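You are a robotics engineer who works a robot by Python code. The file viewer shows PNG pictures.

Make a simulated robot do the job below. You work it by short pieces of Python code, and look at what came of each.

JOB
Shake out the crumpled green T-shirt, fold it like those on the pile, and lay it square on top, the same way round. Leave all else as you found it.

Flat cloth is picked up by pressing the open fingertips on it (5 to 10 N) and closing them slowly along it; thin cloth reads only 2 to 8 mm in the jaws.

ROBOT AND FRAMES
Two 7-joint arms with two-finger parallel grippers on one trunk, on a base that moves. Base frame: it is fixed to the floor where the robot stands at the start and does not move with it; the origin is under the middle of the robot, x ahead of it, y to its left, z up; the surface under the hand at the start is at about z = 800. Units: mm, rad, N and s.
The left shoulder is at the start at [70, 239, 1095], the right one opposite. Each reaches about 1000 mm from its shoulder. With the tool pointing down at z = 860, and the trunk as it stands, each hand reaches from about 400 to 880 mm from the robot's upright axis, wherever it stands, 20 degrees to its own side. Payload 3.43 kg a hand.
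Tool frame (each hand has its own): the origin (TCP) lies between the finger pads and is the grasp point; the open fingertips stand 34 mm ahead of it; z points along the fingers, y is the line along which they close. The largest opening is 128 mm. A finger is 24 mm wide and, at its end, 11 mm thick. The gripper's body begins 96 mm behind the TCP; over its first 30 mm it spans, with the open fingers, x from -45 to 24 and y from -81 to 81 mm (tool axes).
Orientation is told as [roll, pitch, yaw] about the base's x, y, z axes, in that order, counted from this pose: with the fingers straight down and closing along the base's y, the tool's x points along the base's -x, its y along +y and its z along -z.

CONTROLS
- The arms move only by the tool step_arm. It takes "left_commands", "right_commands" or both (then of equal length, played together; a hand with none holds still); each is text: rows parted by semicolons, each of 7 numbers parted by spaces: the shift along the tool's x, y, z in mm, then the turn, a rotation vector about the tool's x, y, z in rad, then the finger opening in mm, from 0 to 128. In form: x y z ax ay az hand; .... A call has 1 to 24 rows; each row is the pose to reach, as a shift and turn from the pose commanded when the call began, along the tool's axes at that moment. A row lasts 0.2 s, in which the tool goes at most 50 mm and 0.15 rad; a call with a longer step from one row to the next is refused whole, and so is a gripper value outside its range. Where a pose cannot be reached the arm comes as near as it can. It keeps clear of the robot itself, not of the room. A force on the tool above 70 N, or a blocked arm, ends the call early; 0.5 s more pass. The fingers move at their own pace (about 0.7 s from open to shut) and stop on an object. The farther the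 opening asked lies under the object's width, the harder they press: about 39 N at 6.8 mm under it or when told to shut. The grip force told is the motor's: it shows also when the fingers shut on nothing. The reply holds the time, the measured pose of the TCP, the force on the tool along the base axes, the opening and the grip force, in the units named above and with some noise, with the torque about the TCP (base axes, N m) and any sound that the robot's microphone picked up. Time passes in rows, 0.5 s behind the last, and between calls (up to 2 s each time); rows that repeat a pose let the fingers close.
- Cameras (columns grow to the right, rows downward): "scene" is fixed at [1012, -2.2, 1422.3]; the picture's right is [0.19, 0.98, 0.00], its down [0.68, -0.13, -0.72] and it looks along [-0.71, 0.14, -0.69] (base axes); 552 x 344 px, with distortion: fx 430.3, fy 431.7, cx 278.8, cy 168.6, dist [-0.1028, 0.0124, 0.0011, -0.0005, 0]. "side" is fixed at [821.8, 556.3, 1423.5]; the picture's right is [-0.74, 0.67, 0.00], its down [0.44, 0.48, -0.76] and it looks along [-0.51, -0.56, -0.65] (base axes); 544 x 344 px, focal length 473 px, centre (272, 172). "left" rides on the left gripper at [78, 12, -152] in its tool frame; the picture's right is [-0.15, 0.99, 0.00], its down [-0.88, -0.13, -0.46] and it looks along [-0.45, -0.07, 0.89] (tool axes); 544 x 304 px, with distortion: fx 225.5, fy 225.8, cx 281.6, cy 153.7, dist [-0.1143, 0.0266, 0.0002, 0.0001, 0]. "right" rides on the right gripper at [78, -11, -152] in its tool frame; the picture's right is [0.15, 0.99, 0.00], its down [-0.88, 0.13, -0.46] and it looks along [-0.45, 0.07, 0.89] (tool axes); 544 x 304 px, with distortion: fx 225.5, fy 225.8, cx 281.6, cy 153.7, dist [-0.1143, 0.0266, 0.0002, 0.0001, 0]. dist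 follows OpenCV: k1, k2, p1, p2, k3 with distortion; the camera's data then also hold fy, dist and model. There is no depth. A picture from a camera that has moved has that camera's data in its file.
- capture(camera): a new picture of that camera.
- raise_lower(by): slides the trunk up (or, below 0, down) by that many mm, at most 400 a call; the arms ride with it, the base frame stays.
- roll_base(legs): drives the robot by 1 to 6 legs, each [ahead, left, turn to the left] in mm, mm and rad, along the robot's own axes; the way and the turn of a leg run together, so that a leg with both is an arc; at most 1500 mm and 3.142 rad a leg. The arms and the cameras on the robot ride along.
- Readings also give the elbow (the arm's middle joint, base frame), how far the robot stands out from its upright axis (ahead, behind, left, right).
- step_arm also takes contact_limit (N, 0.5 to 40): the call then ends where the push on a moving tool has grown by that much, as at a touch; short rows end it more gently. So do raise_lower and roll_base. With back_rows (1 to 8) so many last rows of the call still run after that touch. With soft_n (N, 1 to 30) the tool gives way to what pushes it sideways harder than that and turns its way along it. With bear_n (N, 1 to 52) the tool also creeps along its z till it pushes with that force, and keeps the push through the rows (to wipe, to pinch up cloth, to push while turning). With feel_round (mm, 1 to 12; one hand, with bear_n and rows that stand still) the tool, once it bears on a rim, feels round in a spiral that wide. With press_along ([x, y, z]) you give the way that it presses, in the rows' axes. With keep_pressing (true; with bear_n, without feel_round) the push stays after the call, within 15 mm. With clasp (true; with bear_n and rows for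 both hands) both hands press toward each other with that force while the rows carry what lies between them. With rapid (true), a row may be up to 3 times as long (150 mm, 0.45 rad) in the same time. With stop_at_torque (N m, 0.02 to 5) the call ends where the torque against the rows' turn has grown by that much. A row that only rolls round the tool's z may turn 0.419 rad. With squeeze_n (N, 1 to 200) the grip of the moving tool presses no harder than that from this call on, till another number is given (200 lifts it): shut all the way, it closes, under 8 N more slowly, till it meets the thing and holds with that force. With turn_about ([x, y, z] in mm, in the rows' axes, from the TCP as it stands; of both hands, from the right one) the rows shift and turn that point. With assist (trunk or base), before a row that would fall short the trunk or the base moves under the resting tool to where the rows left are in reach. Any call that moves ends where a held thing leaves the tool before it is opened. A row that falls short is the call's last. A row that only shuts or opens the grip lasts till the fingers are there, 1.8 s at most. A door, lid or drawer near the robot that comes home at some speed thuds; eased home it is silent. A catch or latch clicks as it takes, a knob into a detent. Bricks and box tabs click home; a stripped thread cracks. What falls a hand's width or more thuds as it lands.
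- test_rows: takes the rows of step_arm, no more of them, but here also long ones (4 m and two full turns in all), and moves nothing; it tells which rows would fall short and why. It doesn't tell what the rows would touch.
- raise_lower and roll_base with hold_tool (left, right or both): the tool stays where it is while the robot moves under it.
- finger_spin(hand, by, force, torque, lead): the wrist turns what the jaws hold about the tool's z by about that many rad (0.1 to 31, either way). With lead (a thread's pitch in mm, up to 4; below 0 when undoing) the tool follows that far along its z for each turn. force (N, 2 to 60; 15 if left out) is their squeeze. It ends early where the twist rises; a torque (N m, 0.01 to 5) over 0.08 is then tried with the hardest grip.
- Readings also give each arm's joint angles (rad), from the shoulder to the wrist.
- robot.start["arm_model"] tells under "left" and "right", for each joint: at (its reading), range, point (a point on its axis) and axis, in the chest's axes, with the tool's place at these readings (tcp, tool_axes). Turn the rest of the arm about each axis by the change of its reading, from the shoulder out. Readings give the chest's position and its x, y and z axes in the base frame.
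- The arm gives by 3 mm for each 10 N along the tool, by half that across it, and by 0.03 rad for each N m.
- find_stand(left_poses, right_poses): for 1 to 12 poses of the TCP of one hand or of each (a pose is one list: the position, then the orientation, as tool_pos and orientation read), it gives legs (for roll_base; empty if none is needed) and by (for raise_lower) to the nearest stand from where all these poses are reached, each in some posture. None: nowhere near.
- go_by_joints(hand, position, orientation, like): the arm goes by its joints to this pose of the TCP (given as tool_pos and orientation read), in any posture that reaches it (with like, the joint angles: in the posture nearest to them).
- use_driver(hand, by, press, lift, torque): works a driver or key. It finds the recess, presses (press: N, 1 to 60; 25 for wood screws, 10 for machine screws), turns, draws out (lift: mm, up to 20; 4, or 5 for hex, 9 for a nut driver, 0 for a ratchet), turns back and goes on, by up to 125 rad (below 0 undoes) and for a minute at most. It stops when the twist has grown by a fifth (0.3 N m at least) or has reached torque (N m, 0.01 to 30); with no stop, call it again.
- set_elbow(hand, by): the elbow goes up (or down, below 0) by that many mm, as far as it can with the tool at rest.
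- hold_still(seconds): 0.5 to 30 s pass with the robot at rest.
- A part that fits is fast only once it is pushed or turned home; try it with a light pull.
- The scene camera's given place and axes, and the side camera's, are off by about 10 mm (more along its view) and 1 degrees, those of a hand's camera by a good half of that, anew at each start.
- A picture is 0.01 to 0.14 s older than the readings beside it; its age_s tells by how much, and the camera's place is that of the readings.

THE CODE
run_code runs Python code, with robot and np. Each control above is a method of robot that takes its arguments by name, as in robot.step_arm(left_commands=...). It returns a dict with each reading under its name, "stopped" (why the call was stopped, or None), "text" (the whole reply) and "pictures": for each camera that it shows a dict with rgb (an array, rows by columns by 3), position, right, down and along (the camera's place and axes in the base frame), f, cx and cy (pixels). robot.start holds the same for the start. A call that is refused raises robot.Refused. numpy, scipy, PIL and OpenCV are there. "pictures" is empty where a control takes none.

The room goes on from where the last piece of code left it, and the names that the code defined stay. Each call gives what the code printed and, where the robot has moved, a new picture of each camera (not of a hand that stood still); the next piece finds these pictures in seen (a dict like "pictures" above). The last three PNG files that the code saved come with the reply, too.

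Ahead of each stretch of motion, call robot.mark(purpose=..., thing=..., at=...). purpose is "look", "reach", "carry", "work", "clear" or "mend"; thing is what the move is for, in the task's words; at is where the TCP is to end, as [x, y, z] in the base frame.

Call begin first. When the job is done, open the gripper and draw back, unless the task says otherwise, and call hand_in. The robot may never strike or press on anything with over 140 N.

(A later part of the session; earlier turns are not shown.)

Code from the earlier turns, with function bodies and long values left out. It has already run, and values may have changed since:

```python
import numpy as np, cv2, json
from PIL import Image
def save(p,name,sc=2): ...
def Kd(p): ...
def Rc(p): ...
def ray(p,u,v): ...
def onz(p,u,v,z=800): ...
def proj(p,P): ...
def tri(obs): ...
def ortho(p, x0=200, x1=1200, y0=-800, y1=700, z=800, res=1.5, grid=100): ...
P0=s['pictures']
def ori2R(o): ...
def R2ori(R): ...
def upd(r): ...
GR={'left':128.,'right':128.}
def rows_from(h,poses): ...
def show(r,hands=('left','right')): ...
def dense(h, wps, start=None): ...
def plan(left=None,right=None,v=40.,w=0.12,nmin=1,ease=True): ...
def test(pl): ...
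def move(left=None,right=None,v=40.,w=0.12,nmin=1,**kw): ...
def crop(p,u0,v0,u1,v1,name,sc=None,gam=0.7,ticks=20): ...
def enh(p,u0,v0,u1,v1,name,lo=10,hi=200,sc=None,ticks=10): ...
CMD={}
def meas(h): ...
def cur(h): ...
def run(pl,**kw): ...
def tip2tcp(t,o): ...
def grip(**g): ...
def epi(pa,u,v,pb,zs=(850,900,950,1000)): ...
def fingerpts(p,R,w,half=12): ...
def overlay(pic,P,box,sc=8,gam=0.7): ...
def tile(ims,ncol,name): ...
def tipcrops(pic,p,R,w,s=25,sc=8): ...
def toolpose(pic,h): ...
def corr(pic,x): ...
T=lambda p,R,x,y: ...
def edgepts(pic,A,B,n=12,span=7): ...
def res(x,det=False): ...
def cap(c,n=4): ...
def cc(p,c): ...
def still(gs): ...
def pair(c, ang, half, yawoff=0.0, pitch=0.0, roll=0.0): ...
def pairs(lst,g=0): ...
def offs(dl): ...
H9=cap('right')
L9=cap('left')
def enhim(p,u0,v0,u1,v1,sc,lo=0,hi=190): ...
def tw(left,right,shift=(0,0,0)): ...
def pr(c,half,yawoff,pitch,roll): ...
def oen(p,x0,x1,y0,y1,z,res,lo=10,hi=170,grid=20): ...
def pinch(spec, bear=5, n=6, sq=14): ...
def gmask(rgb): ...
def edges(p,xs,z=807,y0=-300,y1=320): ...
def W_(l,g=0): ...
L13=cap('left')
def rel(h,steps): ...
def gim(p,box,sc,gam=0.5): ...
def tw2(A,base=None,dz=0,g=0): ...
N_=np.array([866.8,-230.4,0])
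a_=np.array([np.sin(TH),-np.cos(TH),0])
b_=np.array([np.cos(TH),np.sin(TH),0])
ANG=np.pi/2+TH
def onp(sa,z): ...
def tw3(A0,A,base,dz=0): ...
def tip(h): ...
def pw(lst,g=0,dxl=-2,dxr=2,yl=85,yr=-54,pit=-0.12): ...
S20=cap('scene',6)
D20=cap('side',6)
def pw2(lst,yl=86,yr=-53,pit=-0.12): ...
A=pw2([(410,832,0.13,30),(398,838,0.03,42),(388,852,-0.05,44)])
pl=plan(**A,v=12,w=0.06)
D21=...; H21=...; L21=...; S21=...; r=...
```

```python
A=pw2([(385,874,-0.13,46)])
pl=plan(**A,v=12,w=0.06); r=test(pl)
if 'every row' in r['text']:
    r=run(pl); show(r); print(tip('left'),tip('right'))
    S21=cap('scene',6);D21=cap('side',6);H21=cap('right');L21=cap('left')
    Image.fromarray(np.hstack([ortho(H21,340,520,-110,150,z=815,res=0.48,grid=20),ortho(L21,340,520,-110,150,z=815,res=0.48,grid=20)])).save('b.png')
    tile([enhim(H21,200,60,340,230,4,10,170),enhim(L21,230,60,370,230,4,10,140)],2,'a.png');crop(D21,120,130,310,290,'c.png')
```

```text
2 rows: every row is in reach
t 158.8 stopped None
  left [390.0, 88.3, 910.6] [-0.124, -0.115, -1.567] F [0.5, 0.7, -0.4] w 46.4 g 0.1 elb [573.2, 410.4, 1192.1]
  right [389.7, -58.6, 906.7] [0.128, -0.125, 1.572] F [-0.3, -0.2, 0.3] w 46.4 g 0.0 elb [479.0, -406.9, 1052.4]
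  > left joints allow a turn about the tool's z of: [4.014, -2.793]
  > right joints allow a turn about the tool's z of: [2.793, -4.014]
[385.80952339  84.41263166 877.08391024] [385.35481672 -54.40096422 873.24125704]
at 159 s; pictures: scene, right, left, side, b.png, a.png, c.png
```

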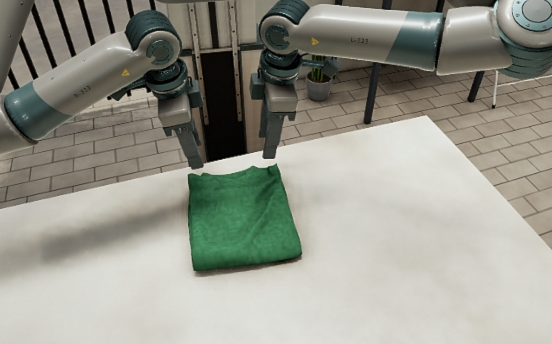

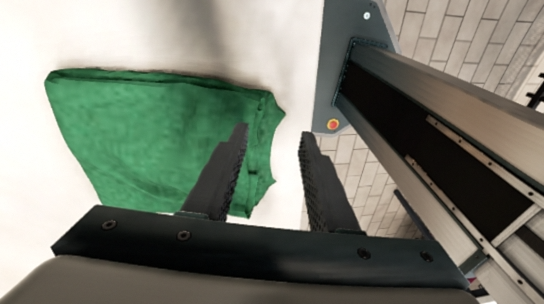

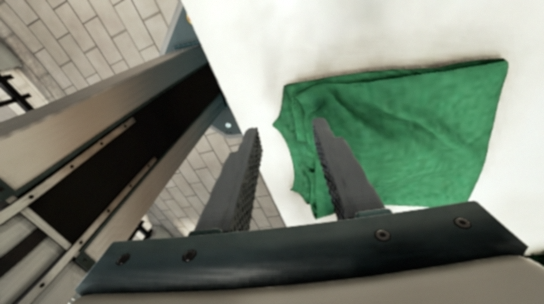

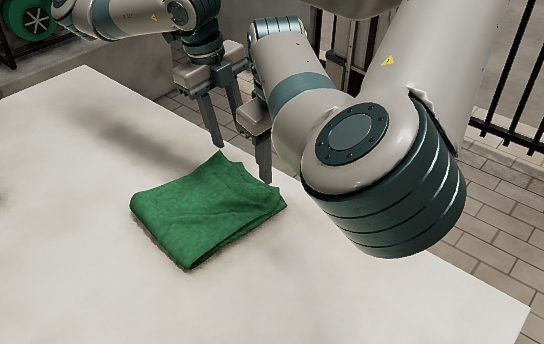

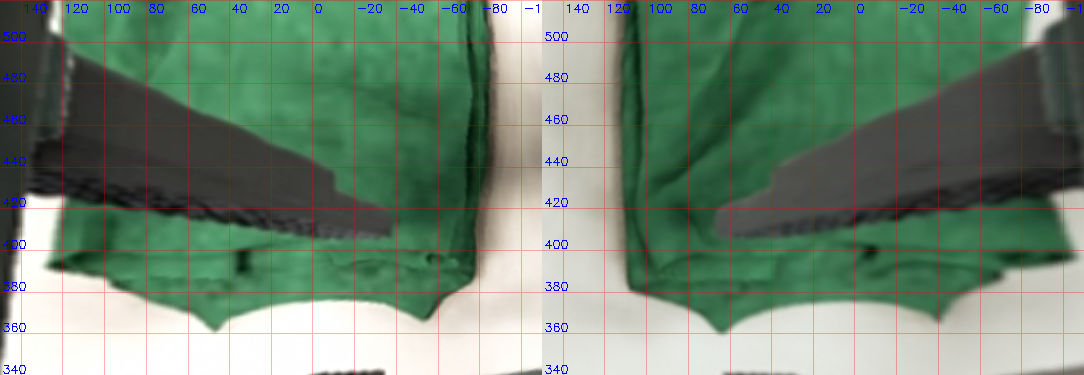

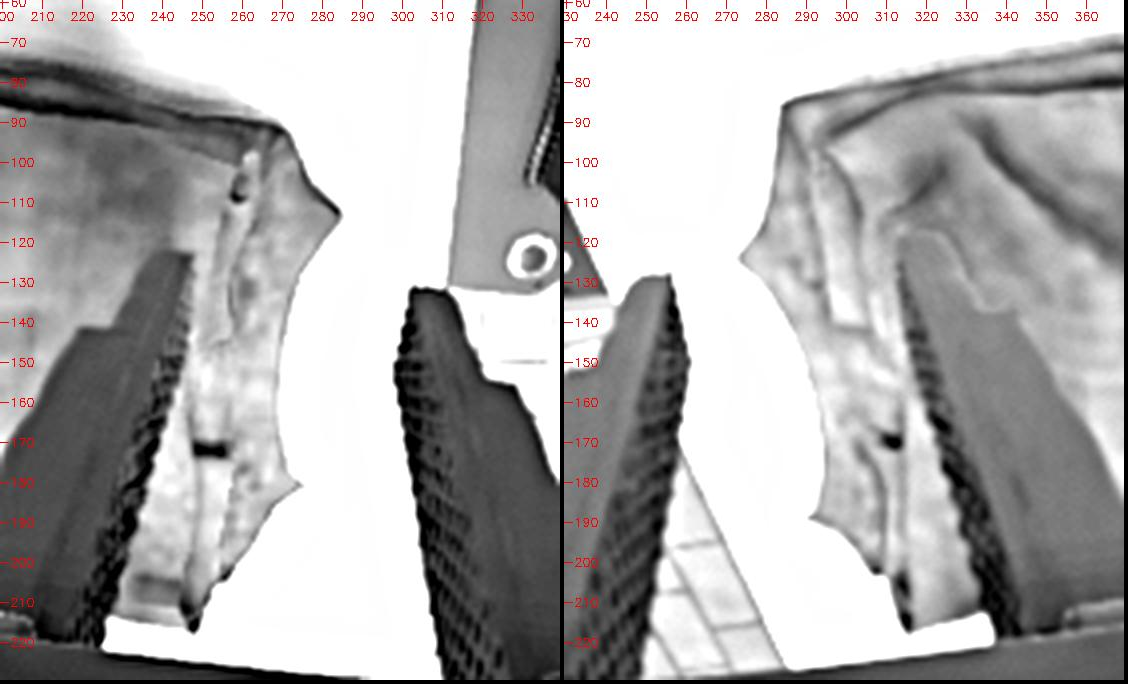

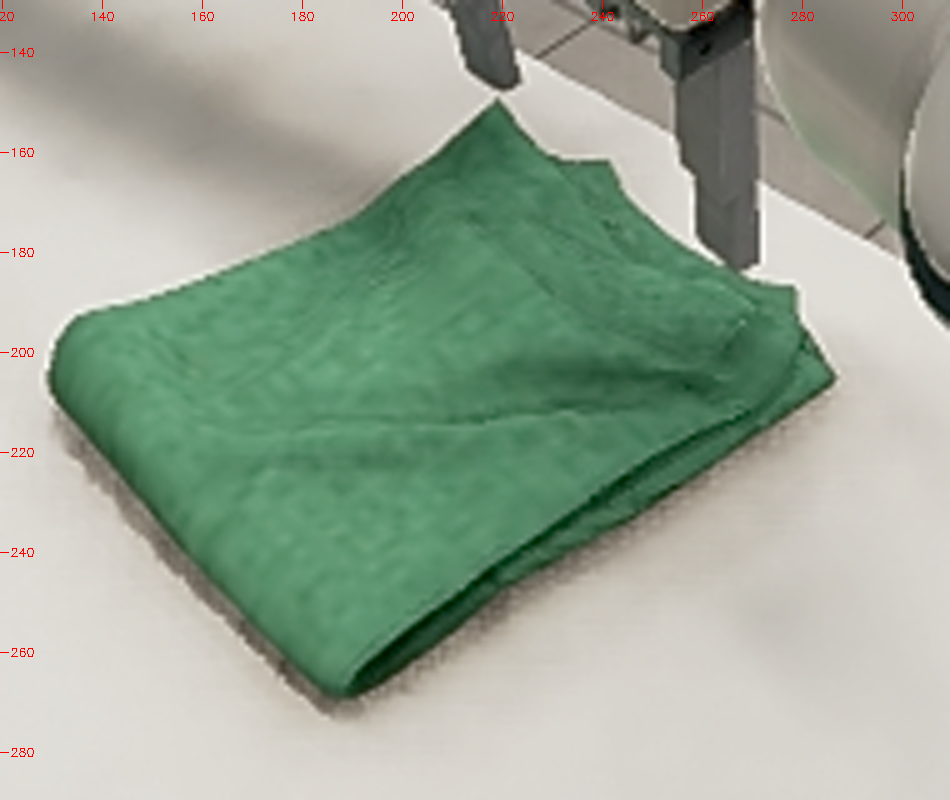

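```python
print(tri([(D21,219,150),(L21,316,217),(H21,262,98),(S21,189,173)]),tri([(L21,295,97),(H21,248,217),(S21,274,165)]))
A=pw2([(392,845,-0.03,58),(391,809,0.05,58)],yl=85,yr=-54)
pl=plan(**A,v=16,w=0.06); r=test(pl)
if 'every row' in r['text']:
    robot.mark(purpose="reach",thing="folded green T-shirt (collar end)",at=[float(x) for x in A['left'][-1][0]])
    r=run(pl); show(r)
    r=upd(robot.step_arm(left_commands=still([58]*4),right_commands=still([58]*4),bear_n=8)); CMD.clear(); show(r); print(tip('left'),tip('right'))
    S22=cap('scene',4);D22=cap('side',4);H22=cap('right');L22=cap('left')
    tile([enhim(H22,200,60,340,230,4,10,170),enhim(L22,230,60,370,230,4,10,140)],2,'a.png');crop(D22,120,130,310,290,'c.png')
```

```text
(array([398.14168788, -75.51991424, 837.03319829]), [1.9, 1.2, 2.4, 2.8]) (array([394.30491534, 100.21110517, 832.15935754]), [1.5, 2.1, 2.6])
6 rows: every row is in reach
t 160.7 stopped None
  left [391.1, 88.6, 845.9] [0.049, -0.12, -1.57] F [-0.3, -0.6, 0.3] w 58.1 g 0.3 elb [553.2, 400.4, 1133.4]
  right [390.9, -59.6, 839.9] [-0.055, -0.122, 1.567] F [-0.1, -0.2, 3.5] w 58.6 g 0.5 elb [438.2, -418.2, 1023.1]
  > left joints allow a turn about the tool's z of: [4.014, -3.316]
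  > right joints allow a turn about the tool's z of: [3.316, -4.189]
t 162.1 stopped None
  left [391.2, 88.3, 841.6] [0.053, -0.121, -1.57] F [0.2, 0.2, 4.9] w 58.1 g 0.1 elb [550.2, 401.8, 1130.1]
  right [390.8, -60.5, 839.1] [-0.06, -0.122, 1.566] F [-1.4, -1.2, 7.3] w 58.2 g 0.1 elb [436.9, -414.1, 1019.8]
  > left joints allow a turn about the tool's z of: [4.014, -3.316]
  > right joints allow a turn about the tool's z of: [3.316, -4.189]
[393.00441942  84.20322978 807.89598623] [392.85856283 -56.37955392 805.41344121]
at 162 s; pictures: scene, right, left, side, a.png, c.png
```

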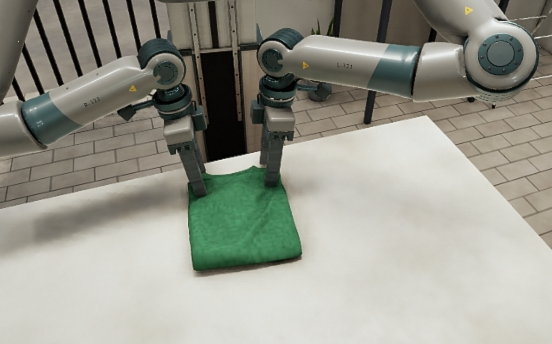

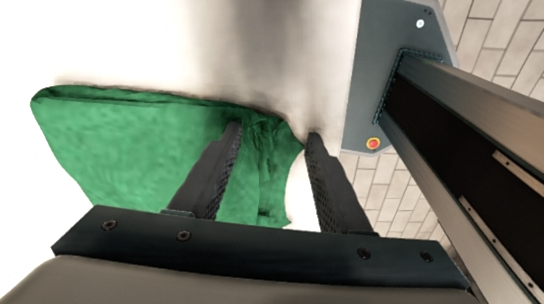

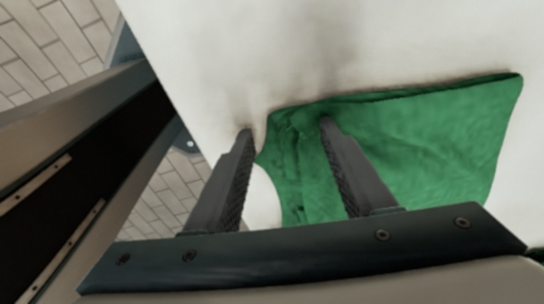

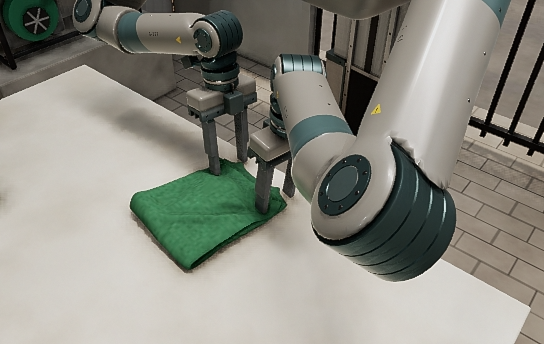

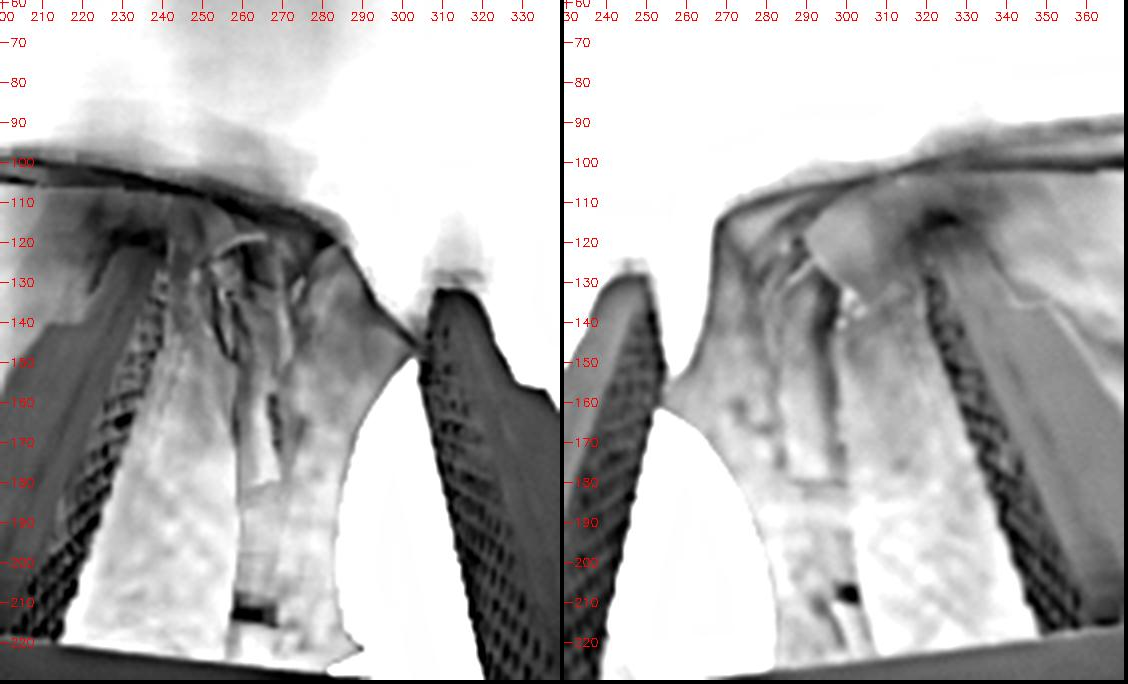

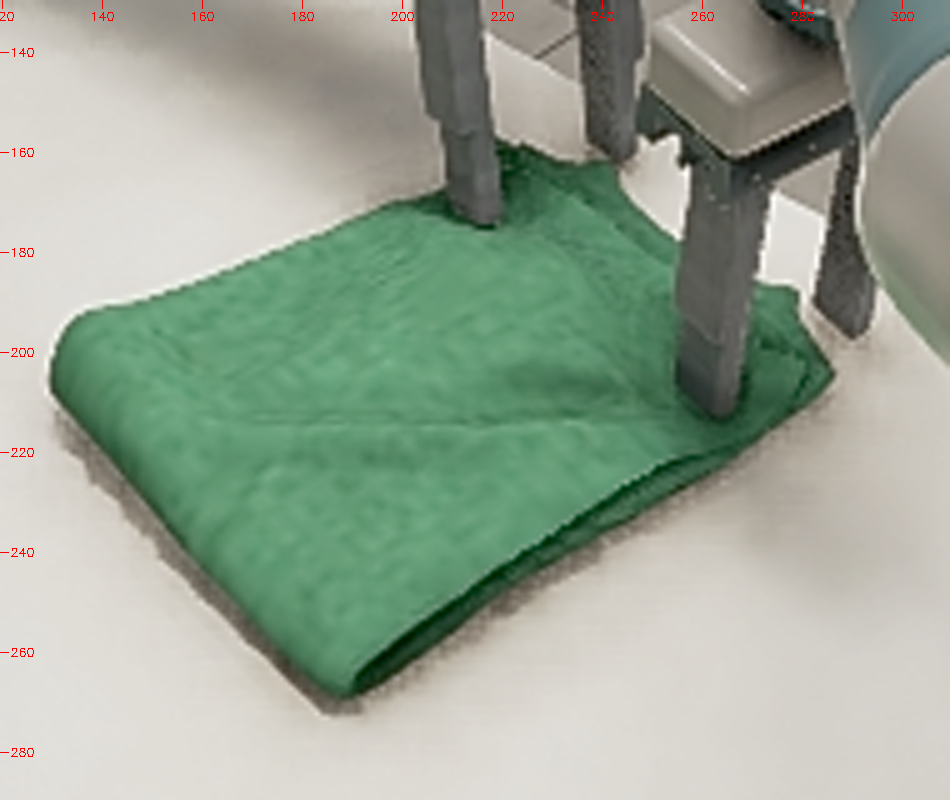

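```python
robot.mark(purpose="carry",thing="folded green T-shirt",at=[470,88,910])
n=8;a={}
for h,sg in(('left',1),('right',-1)):
    rows=['0 %.2f 0 0 0 0 %.1f'%(sg*26*min(1,(k+0.7)/n),58*(1-k/n)) for k in range(1,n+1)]; rows.append(rows[-1]); a[h+'_commands']='; '.join(rows)
r=upd(robot.step_arm(**a,bear_n=7,squeeze_n=14)); CMD.clear(); GR.update(left=0,right=0); show(r); print(tip('left'),tip('right'))
A=pw2([(428,830,0,0),(462,880,-0.05,0)],yl=85,yr=-55)
pl=plan(**A,v=20,w=0.06); r=test(pl)
if 'every row' in r['text']:
    r=run(pl); show(r); print(tip('left'),tip('right'))
    S23=cap('scene',4);D23=cap('side',4);H23=cap('right');L23=cap('left')
    tile([enhim(H23,200,40,340,230,4,10,170),enhim(L23,230,40,370,230,4,10,140)],2,'a.png');crop(D23,120,110,310,290,'c.png');crop(S23,150,130,340,300,'b.png')
```

```text
t 167.1 stopped None
  left [417.4, 87.3, 842.0] [0.052, -0.117, -1.565] F [0.8, -0.7, 7.1] w 5.8 g 15.3 elb [553.2, 409.9, 1144.7]
  right [417.7, -60.7, 842.0] [-0.06, -0.121, 1.569] F [-0.2, 0.0, 7.6] w 8.9 g 12.9 elb [446.4, -423.3, 1032.3]
  > left joints allow a turn about the tool's z of: [4.014, -3.491]
  > right joints allow a turn about the tool's z of: [3.491, -4.014]
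[419.19014764  83.3467442  808.2780911 ] [419.74613173 -56.60708534 808.30932778]
6 rows: every row is in reach
t 169.6 stopped None
  left [466.4, 89.4, 911.2] [-0.046, -0.119, -1.574] F [0.2, 0.0, 0.1] w 5.6 g 13.9 elb [575.8, 430.1, 1230.1]
  right [462.2, -58.2, 911.4] [0.051, -0.123, 1.568] F [-0.1, -0.1, -1.0] w 7.4 g 11.4 elb [494.7, -418.4, 1078.0]
  > left joints allow a turn about the tool's z of: [3.84, -3.142]
  > right joints allow a turn about the tool's z of: [2.967, -3.84]
[464.82364175  85.37284176 877.47616435] [460.47840796 -54.02913032 877.70074234]
at 170 s; pictures: scene, right, left, side, a.png, c.png, b.png
```

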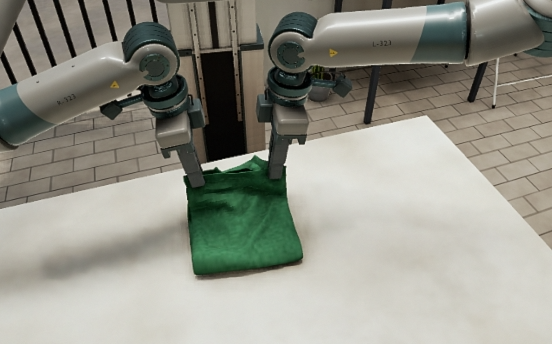

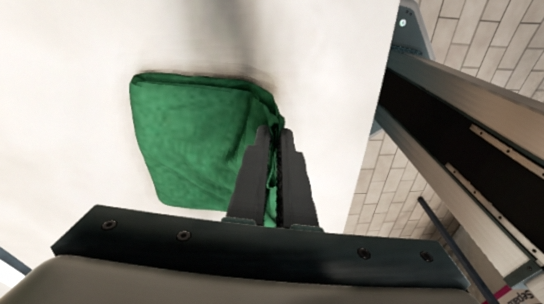

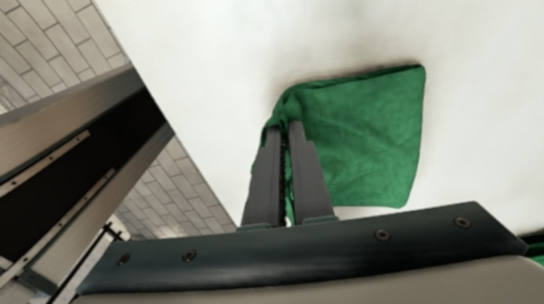

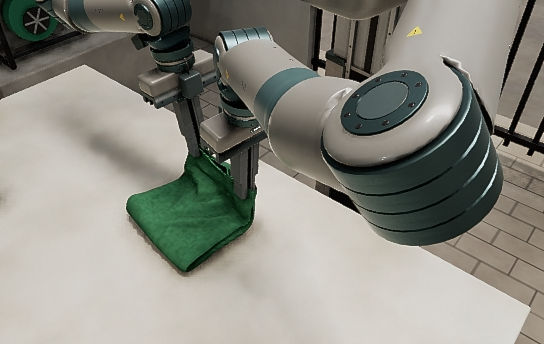

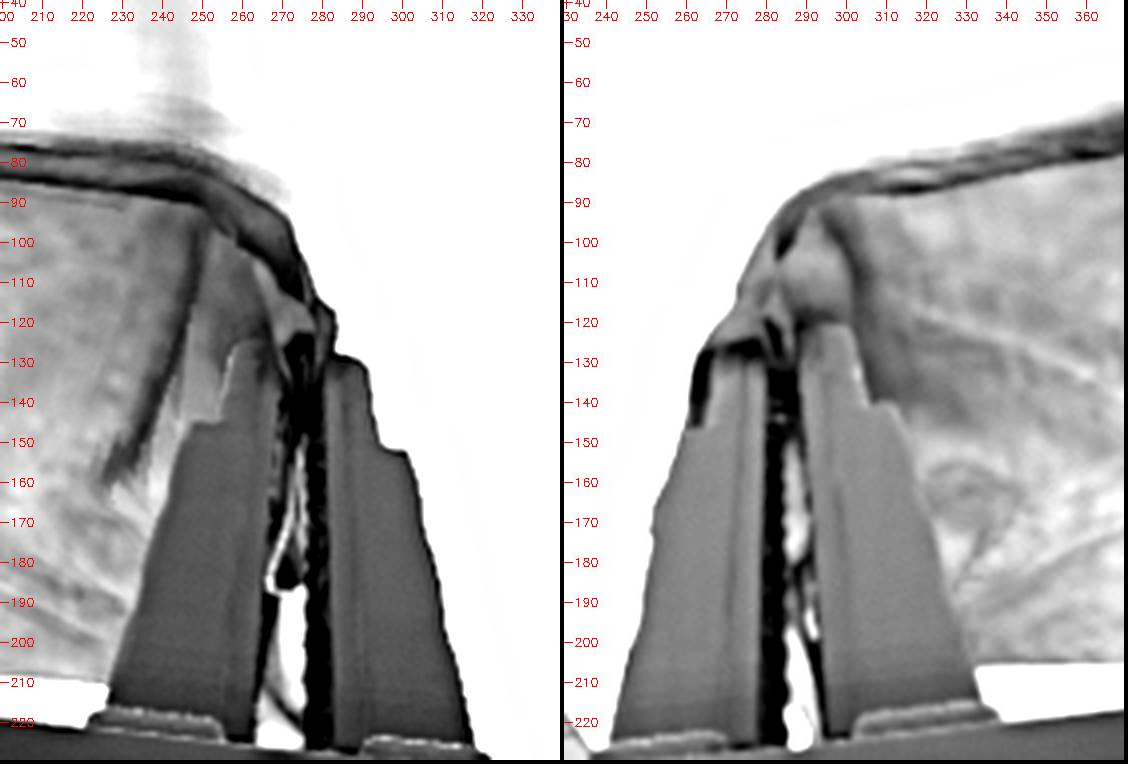

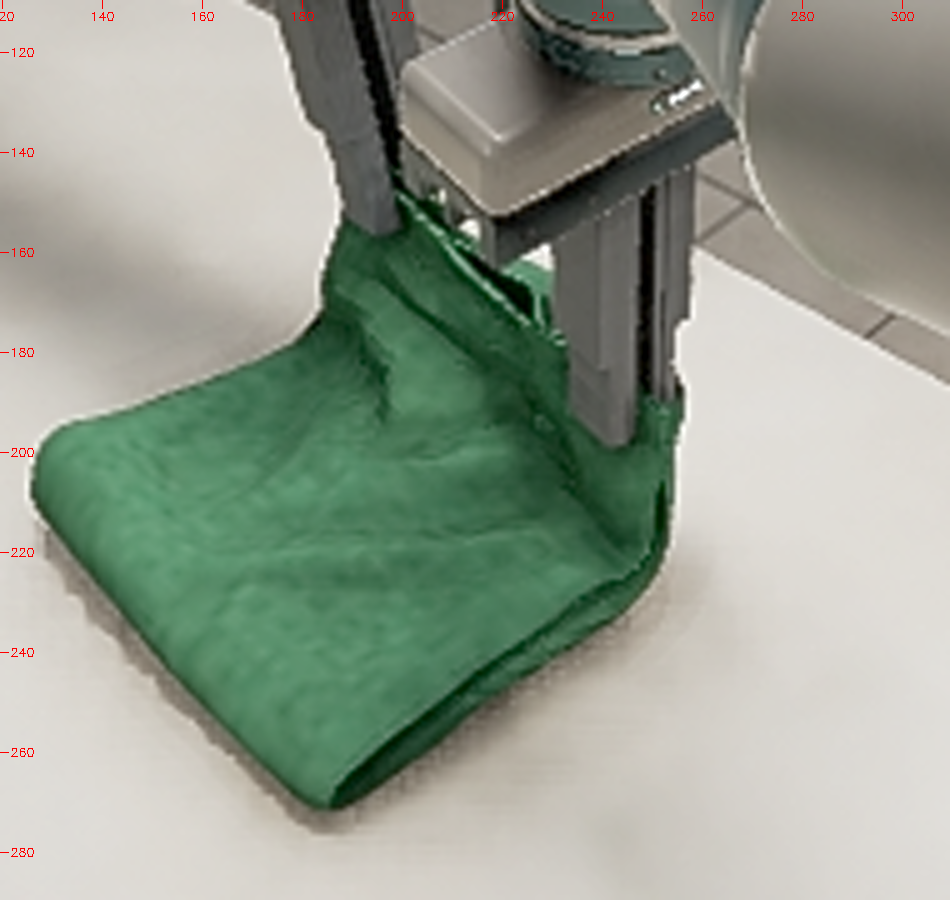

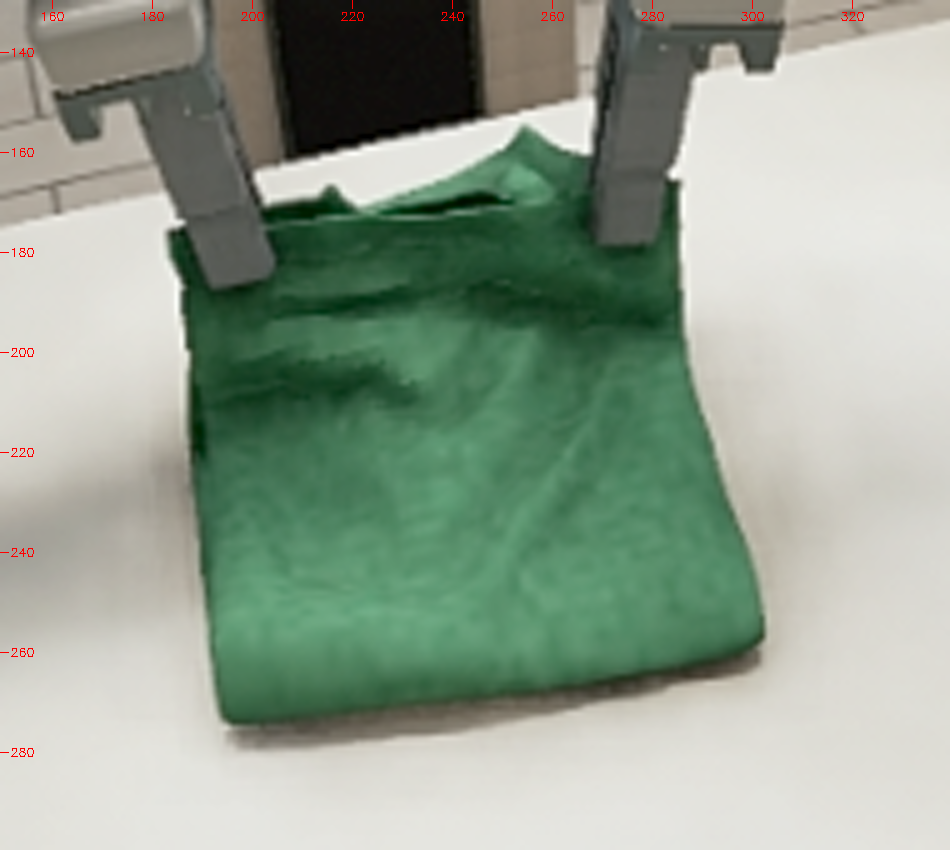

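```python
HF=70
A0=[pair((560,15,1000),0,HF,0,-0.12,0),pair((640,15,1110),0,HF,0,-0.12,0)]
def PLf(ro=0.75): return [pair(*a) for a in [(onp(150,1120)-[60,0,0],0.9,HF,0,-0.12,0),(onp(230,1110),ANG,HF,0,-0.12,0),(onp(220,1055),ANG,HF,0,-0.12,-0.15),(onp(130,965),ANG,HF,0,-0.12,-0.45),(onp(48,878),ANG,HF,0,-0.12,-ro),(onp(-15,935),ANG,HF,0,-0.12,-ro)]]
for base in [(280,-280,0.15),(300,-300,0.15),(300,-260,0.05),(280,-330,0.25),(330,-300,0.15)]:
    tw3(A0,PLf(),base)
```

```text
[ 2.8e+02 -2.8e+02  1.5e-01] 0 every row is in reach
[ 3.0e+02 -3.0e+02  1.5e-01] 0 every row is in reach
[ 3.0e+02 -2.6e+02  5.0e-02] 0 every row is in reach
[ 2.8e+02 -3.3e+02  2.5e-01] 0 every row is in reach
[ 3.3e+02 -3.0e+02  1.5e-01] 0 every row is in reach
at 170 s; pictures: scene, side
```

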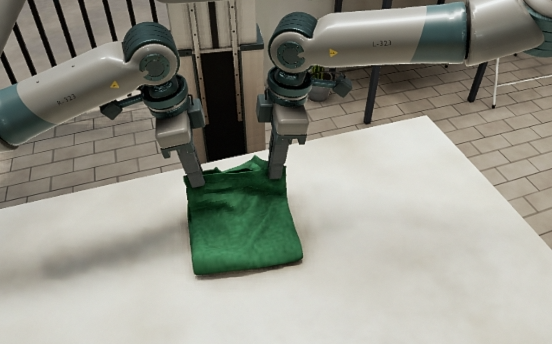

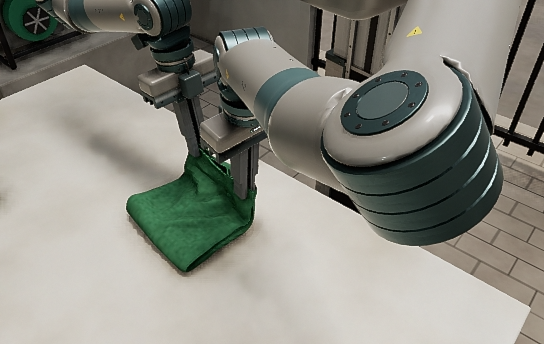

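```python
B0=cap_b=None
X,e=tri([(H9,442,237),(L9,37,164)]); print('button',X,e)
z=X[2]-20
print([onz(H9,u,v,z).round() for u,v in [(385,205),(440,110),(487,90),(540,110),(420,245)]])
print([onz(cc(P0['right'],'right'),u,v,z).round() for u,v in [(269,0),(283,22),(340,33),(388,0)]])
for base in [(240,-220,0.1),(260,-240,0.12),(220,-260,0.1),(250,-200,0.05),(270,-220,0.05)]:
    tw3(A0,PLf(),base)
```

```text
button [-78.63585091 198.77202157 269.41066724] [2.2, 2.2]
[array([145., 223., 249.]), array([ 206., -160.,  249.]), array([ 135., -268.,  249.]), array([  -7., -285.,  249.]), array([-62., 291., 249.])]
[array([ 216., -180.,  249.]), array([ 280., -120.,  249.]), array([282.,  94., 249.]), array([140., 241., 249.])]
[ 2.4e+02 -2.2e+02  1.0e-01] 0 left hand would fall short: row 4 (row 4: joint 2 at its end (1 is at the shoulder); short by 15.0 mm and 0.087 rad; another posture of the arm reaches the last pose; with assist the robot looks for a place from which the rows are in reach)
[ 2.6e+02 -2.4e+02  1.2e-01] 0 every row is in reach
[ 2.2e+02 -2.6e+02  1.0e-01] 0 right hand would fall short: row 7, 8 (row 7: the arm is stretched; short by 27.0 mm and 0.052 rad; no clear posture reaches the last pose from here; it does with the base 71.0 mm ahead and 71.0 to the left; it does with the tool turned by [0.419, -0.244, 0.209] rad about the base axes; with assist the robot looks for a place from which the rows are in reach)
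[ 2.5e+02 -2.0e+02  5.0e-02] 0 left hand would fall short: row 4 (row 4: joint 2 at its end (1 is at the shoulder); short by 10.0 mm and 0.052 rad; another posture of the arm reaches the last pose; with assist the robot looks for a place from which the rows are in reach)
[ 2.7e+02 -2.2e+02  5.0e-02] 0 every row is in reach
at 170 s; pictures: scene, side
```

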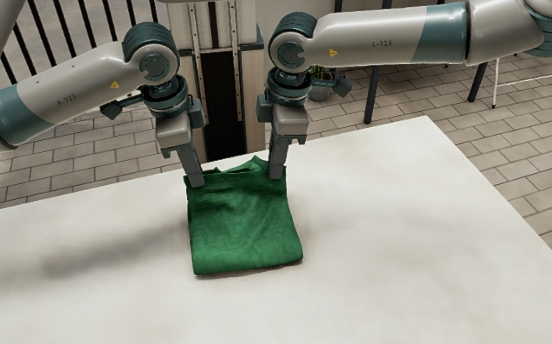

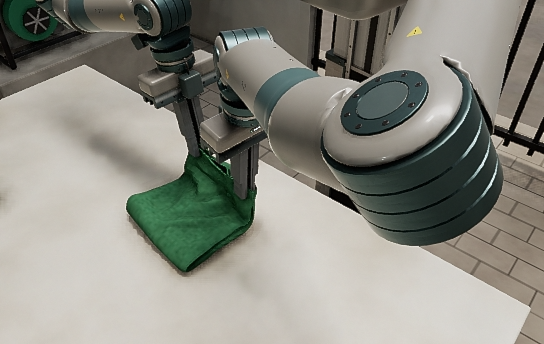

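```python
print('generator hub',tri([(D21,36,22),(L13,36,90)]))
A=pw2([(530,965,-0.03,0),(610,1050,0,0),(640,1115,0,0)],yl=85,yr=-55)
pl=plan(**A,v=32,w=0.08); r=test(pl)
if 'every row' in r['text']:
    robot.mark(purpose="carry",thing="folded green T-shirt",at=[640,89,1149])
    r=run(pl); show(r); print(tip('left'),tip('right'),r['stands out'])
    S24=cap('scene',1);D24=cap('side',1);H24=cap('right',1);L24=cap('left',1)
    crop(S24,100,30,340,280,'b.png');crop(D24,20,0,260,240,'c.png')
```

```text
generator hub (array([  271.46682657, -1628.25368128,   557.53345933]), [8.2, 8.2])
11 rows: every row is in reach
t 173.1 stopped None
  left [638.6, 88.5, 1145.0] [-0.003, -0.121, -1.573] F [0.2, -0.2, -0.4] w 5.6 g 14.1 elb [567.4, 446.9, 1409.7]
  right [638.8, -58.5, 1144.0] [0.003, -0.119, 1.569] F [0.6, 0.2, -0.1] w 7.4 g 11.4 elb [587.0, -404.7, 1280.1]
  > left joints allow a turn about the tool's z of: [2.793, -3.491]
  > right joints allow a turn about the tool's z of: [2.967, -2.793]
[ 638.48895664   84.39628471 1111.24874535] [ 638.70525108  -54.46338393 1110.24060496] [579.0, 299.0, 508.0, 492.0]
at 174 s; pictures: scene, right, left, side, b.png, c.png
```

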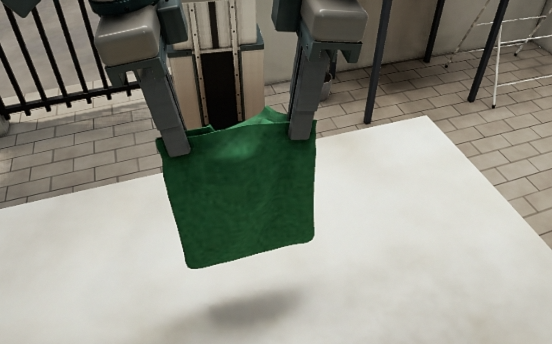

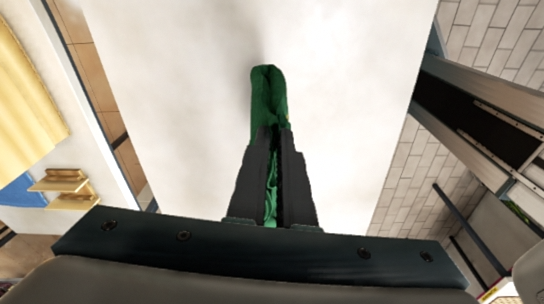

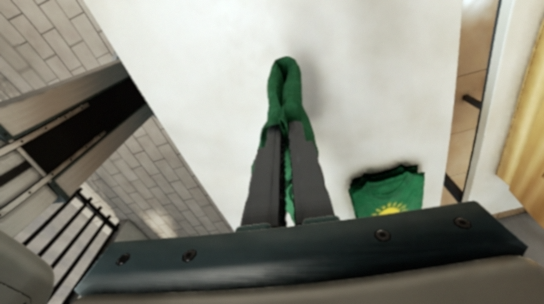

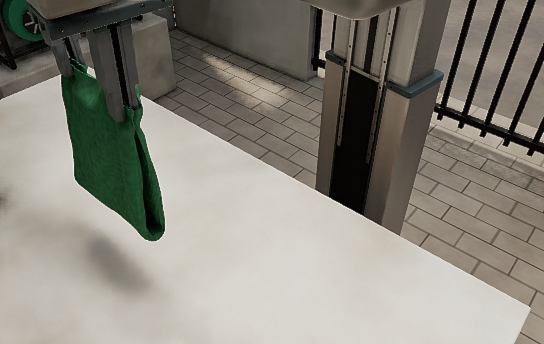

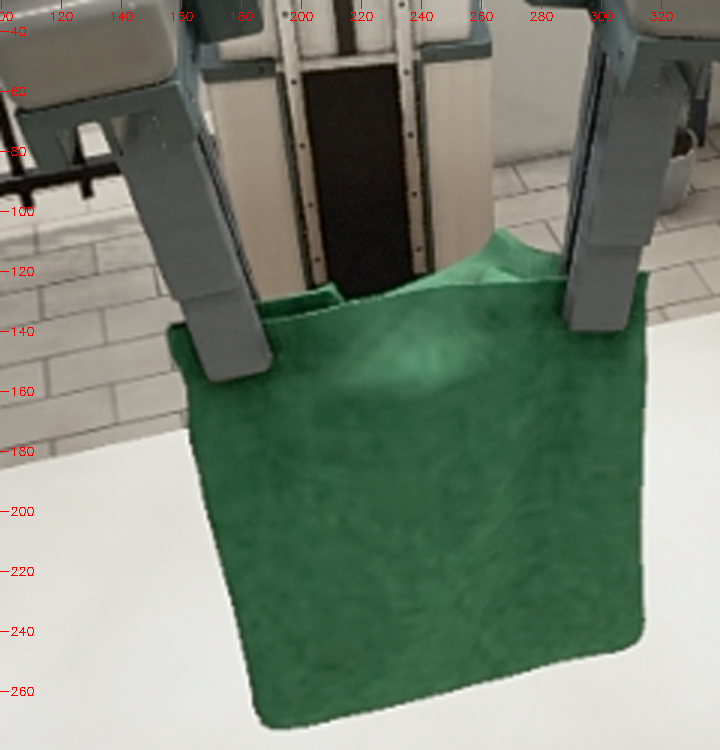

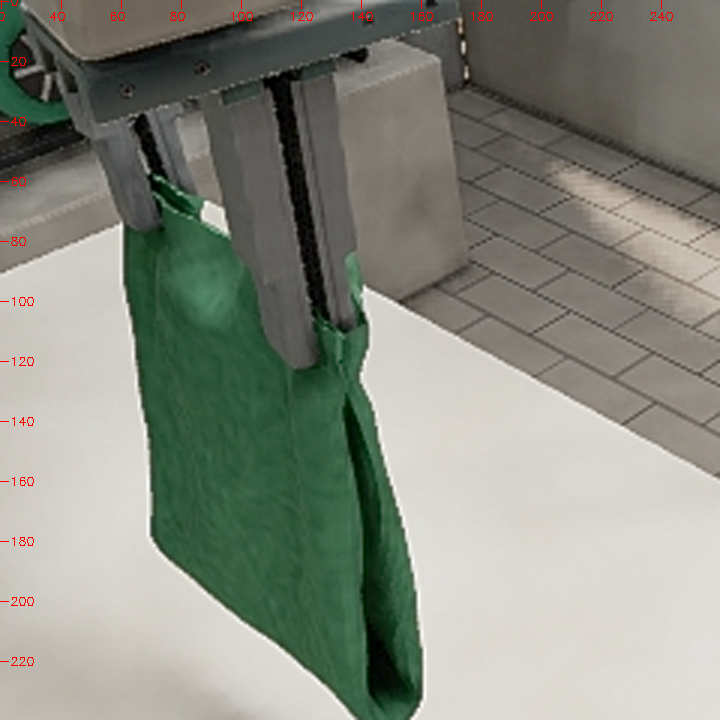

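```python
print(tri([(S24,187,271),(D24,73,181)]),tri([(S24,313,243),(D24,152,240)]))
robot.mark(purpose="carry",thing="folded green T-shirt",at=[780,-120,1145])
r=upd(robot.roll_base(legs=[[143,-262,0.106]])); CMD.clear(); show(r); print(r['robot x, y, heading'],tip('left'),tip('right'))
H25=cap('right',2);L25=cap('left',2)
Image.fromarray(np.hstack([ortho(L25,740,1040,-520,-200,z=855,res=0.6,grid=20),ortho(H25,740,1040,-520,-200,z=855,res=0.6,grid=20)])).save('b.png')
```

```text
(array([683.13602235, -72.78243052, 924.23912048]), [0.5, 0.5]) (array([653.67915656, 111.8704951 , 913.2025563 ]), [4.1, 4.1])
t 175.9 stopped None
  left [784.3, -102.0, 1146.2] [-0.001, -0.123, -1.465] F [0.4, 0.5, -0.7] w 5.6 g 13.9 elb [674.1, 244.1, 1408.8]
  right [801.2, -247.8, 1145.5] [0.004, -0.118, 1.677] F [-0.8, 0.0, 0.2] w 7.4 g 11.0 elb [785.9, -600.2, 1282.9]
[283.3, -237.6, 0.106] [ 784.70669253 -106.15172781 1112.45688578] [ 800.64046769 -243.83430483 1111.73670358]
at 176 s; pictures: scene, right, left, side, b.png
```

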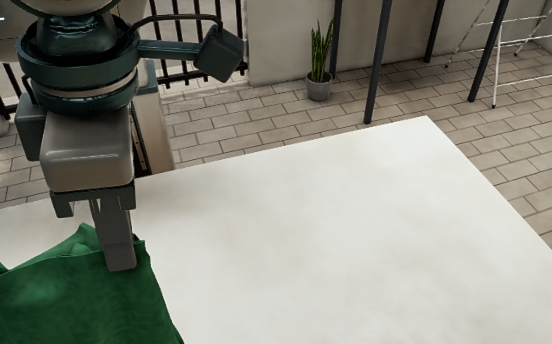

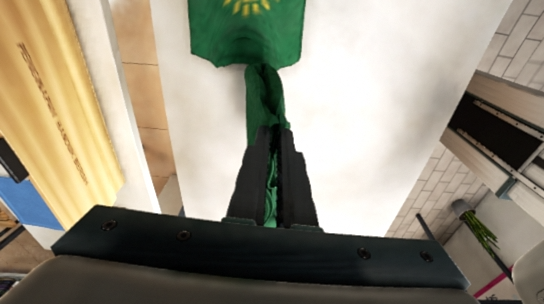

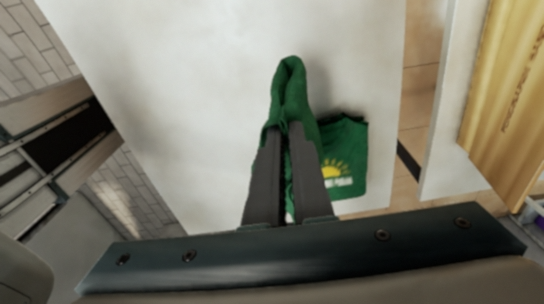

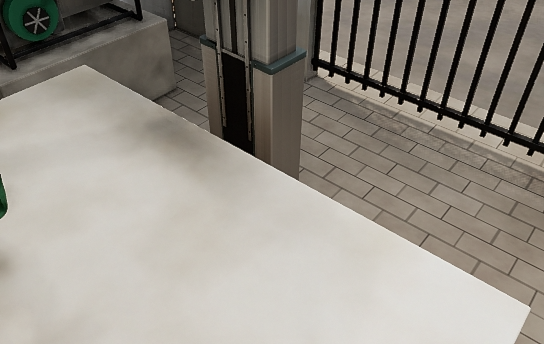

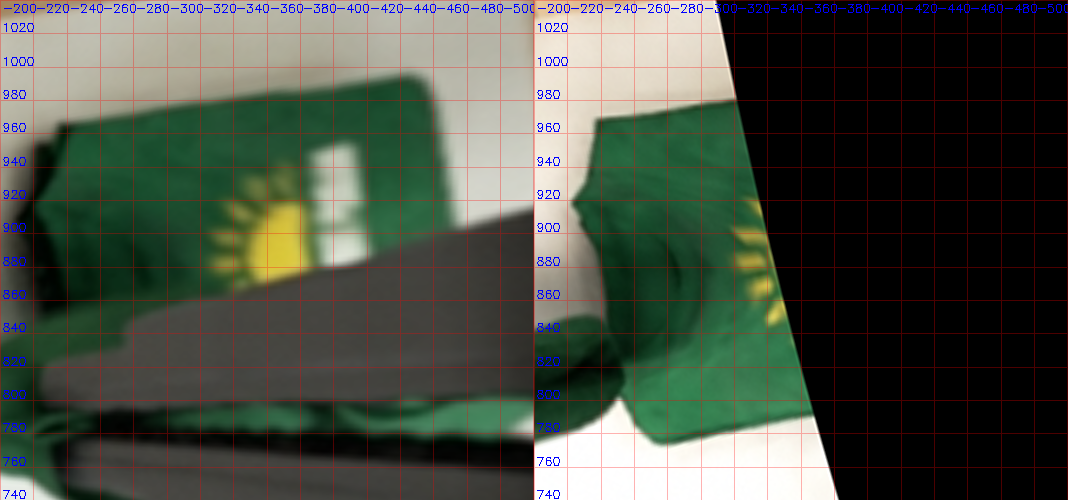

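```python
HF=69.5
def onq(sa,z,sb=3.5): return N_+sa*a_+sb*b_+[0,0,z]
A=pairs([((825,-290,1112),0.75,HF,0,-0.12,0),((875,-410,1105),1.35,HF,0,-0.12,0),(onq(228,1078),ANG,HF,0,-0.12,-0.1)])
pl=plan(**A,v=30,w=0.1); r=test(pl)
if 'every row' in r['text']:
    robot.mark(purpose="carry",thing="folded green T-shirt (onto the pile)",at=[float(x) for x in A['left'][-1][0]])
    r=run(pl); show(r); print(tip('left'),tip('right'))
    H26=cap('right',2);L26=cap('left',2)
    outl=np.array([onp(sa,857)+sb*b_ for sa,sb in [(240,-96),(240,-48),(240,0),(240,48),(240,96),(27,-96),(27,96),(0,-53),(0,53),(130,96),(130,-96)]])
    tile([overlay(H26,outl,(130,0,400,200),4),overlay(L26,outl,(160,0,430,200),4)],1,'a.png')
```

```text
18 rows: every row is in reach
t 182.5 stopped None
  left [835.1, -464.8, 1110.8] [-0.099, -0.119, 0.157] F [-0.1, 0.6, -1.1] w 5.5 g 13.5 elb [733.5, -117.2, 1408.6]
  right [981.4, -442.3, 1112.5] [0.103, -0.115, -2.984] F [-0.7, 0.6, 0.0] w 7.3 g 10.6 elb [767.6, -656.9, 1322.9]
  > left joints allow a turn about the tool's z of: [4.538, -1.396]
  > right joints allow a turn about the tool's z of: [5.411, -0.524]
[ 839.59272527 -467.4911395  1077.20575663] [ 978.11601577 -446.36153413 1078.90358072]
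at 183 s; pictures: scene, right, left, side, a.png
```

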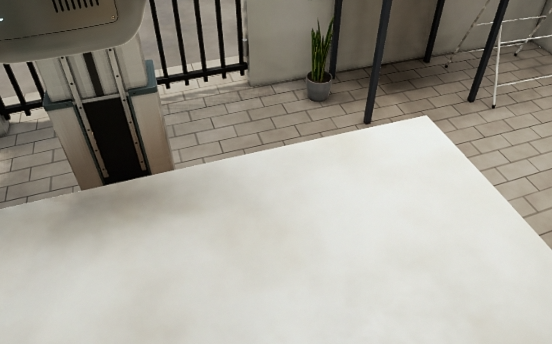

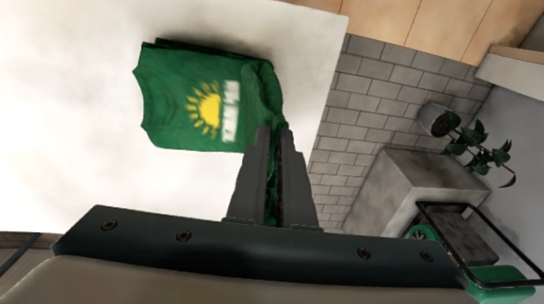

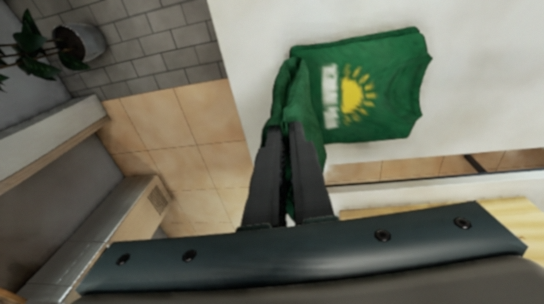

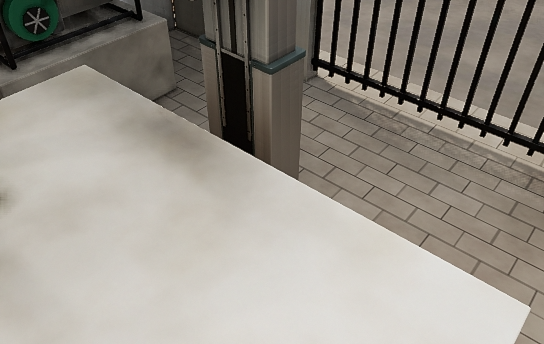

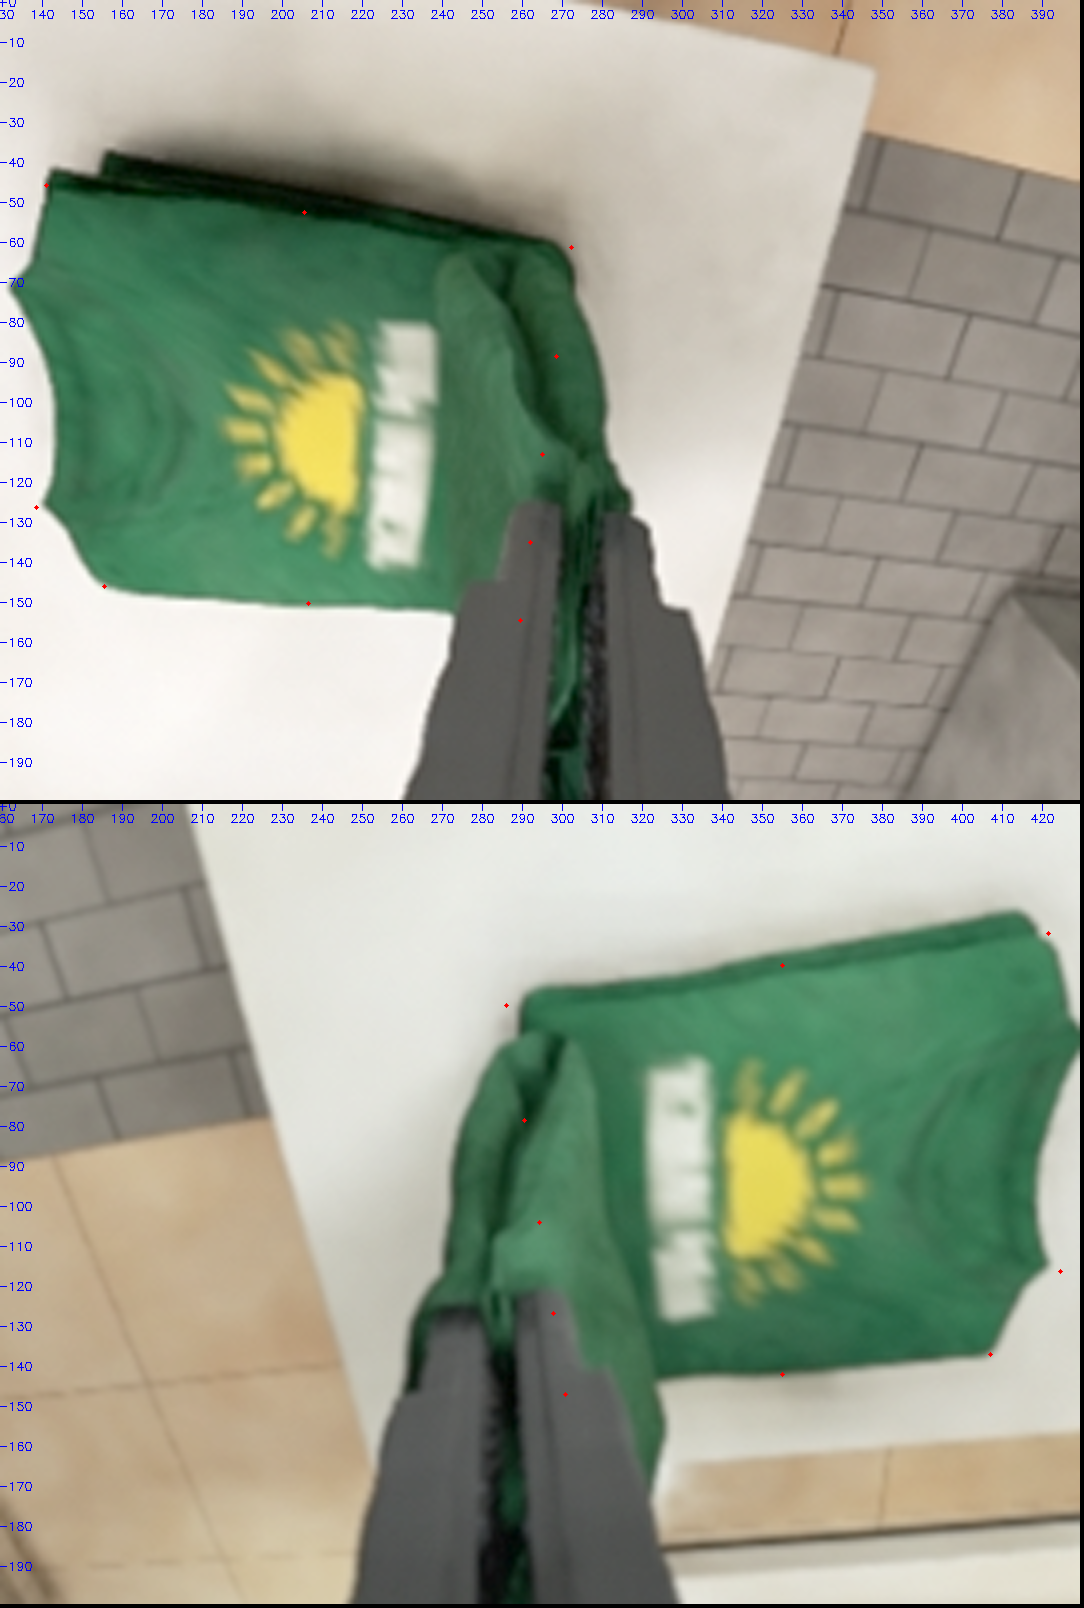

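```python
def sb(X): X=np.array(X)-N_; return np.array([X@a_,X@b_,X[2]]).round(1)
print(sb(onz(L26,295,58,887)),sb(onz(H26,254,63,893)),sb(tip('left')),sb(tip('right')))
```

```text
[225.7 -87.5 887. ] [209.2  97.1 893. ] [ 229.7  -64.6 1077.2] [ 230.9   75.5 1078.9]
at 183 s; pictures: none, as the robot has not moved
```

```python
A=pairs([(onq(243,1056,2.5),ANG,HF,0,-0.12,-0.12),(onq(208,1024,2.5),ANG,HF,0,-0.12,-0.25),(onq(152,972,2.5),ANG,HF,0,-0.12,-0.45),(onq(100,922,2.5),ANG,HF,0,-0.12,-0.62),(onq(62,893,2.5),ANG,HF,0,-0.12,-0.75)])
pl=plan(**A,v=22,w=0.08); r=test(pl)
if 'every row' in r['text']:
    robot.mark(purpose="carry",thing="folded green T-shirt (onto the pile)",at=[float(x) for x in A['left'][-1][0]])
    r=run(pl); show(r); print(sb(tip('left')),sb(tip('right')))
    H27=cap('right',3);L27=cap('left',3)
    outl=np.array([onp(sa,857)+sb_*b_ for sa,sb_ in [(240,-96),(240,-48),(240,0),(240,48),(240,96),(27,-96),(27,96),(0,-53),(0,53),(130,96),(130,-96)]])
    tile([overlay(H27,outl,(150,40,420,220),4),overlay(L27,outl,(130,40,400,220),4)],1,'a.png')
```

```text
15 rows: every row is in reach
t 187.4 stopped None
  left [806.8, -281.0, 917.2] [-0.747, -0.117, 0.158] F [-0.5, 0.0, -0.2] w 5.5 g 13.7 elb [711.2, 180.7, 1224.0]
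  right [949.7, -258.9, 916.6] [0.749, -0.116, -2.984] F [0.1, 0.7, -0.2] w 6.8 g 13.5 elb [788.4, -367.1, 1227.2]
  > left joints allow a turn about the tool's z of: [6.283, -2.269]
  > right joints allow a turn about the tool's z of: [5.236, -0.698]
[ 63.5 -64.4 892.4] [ 64.5  74.4 891.9]
at 188 s; pictures: scene, right, left, side, a.png
```

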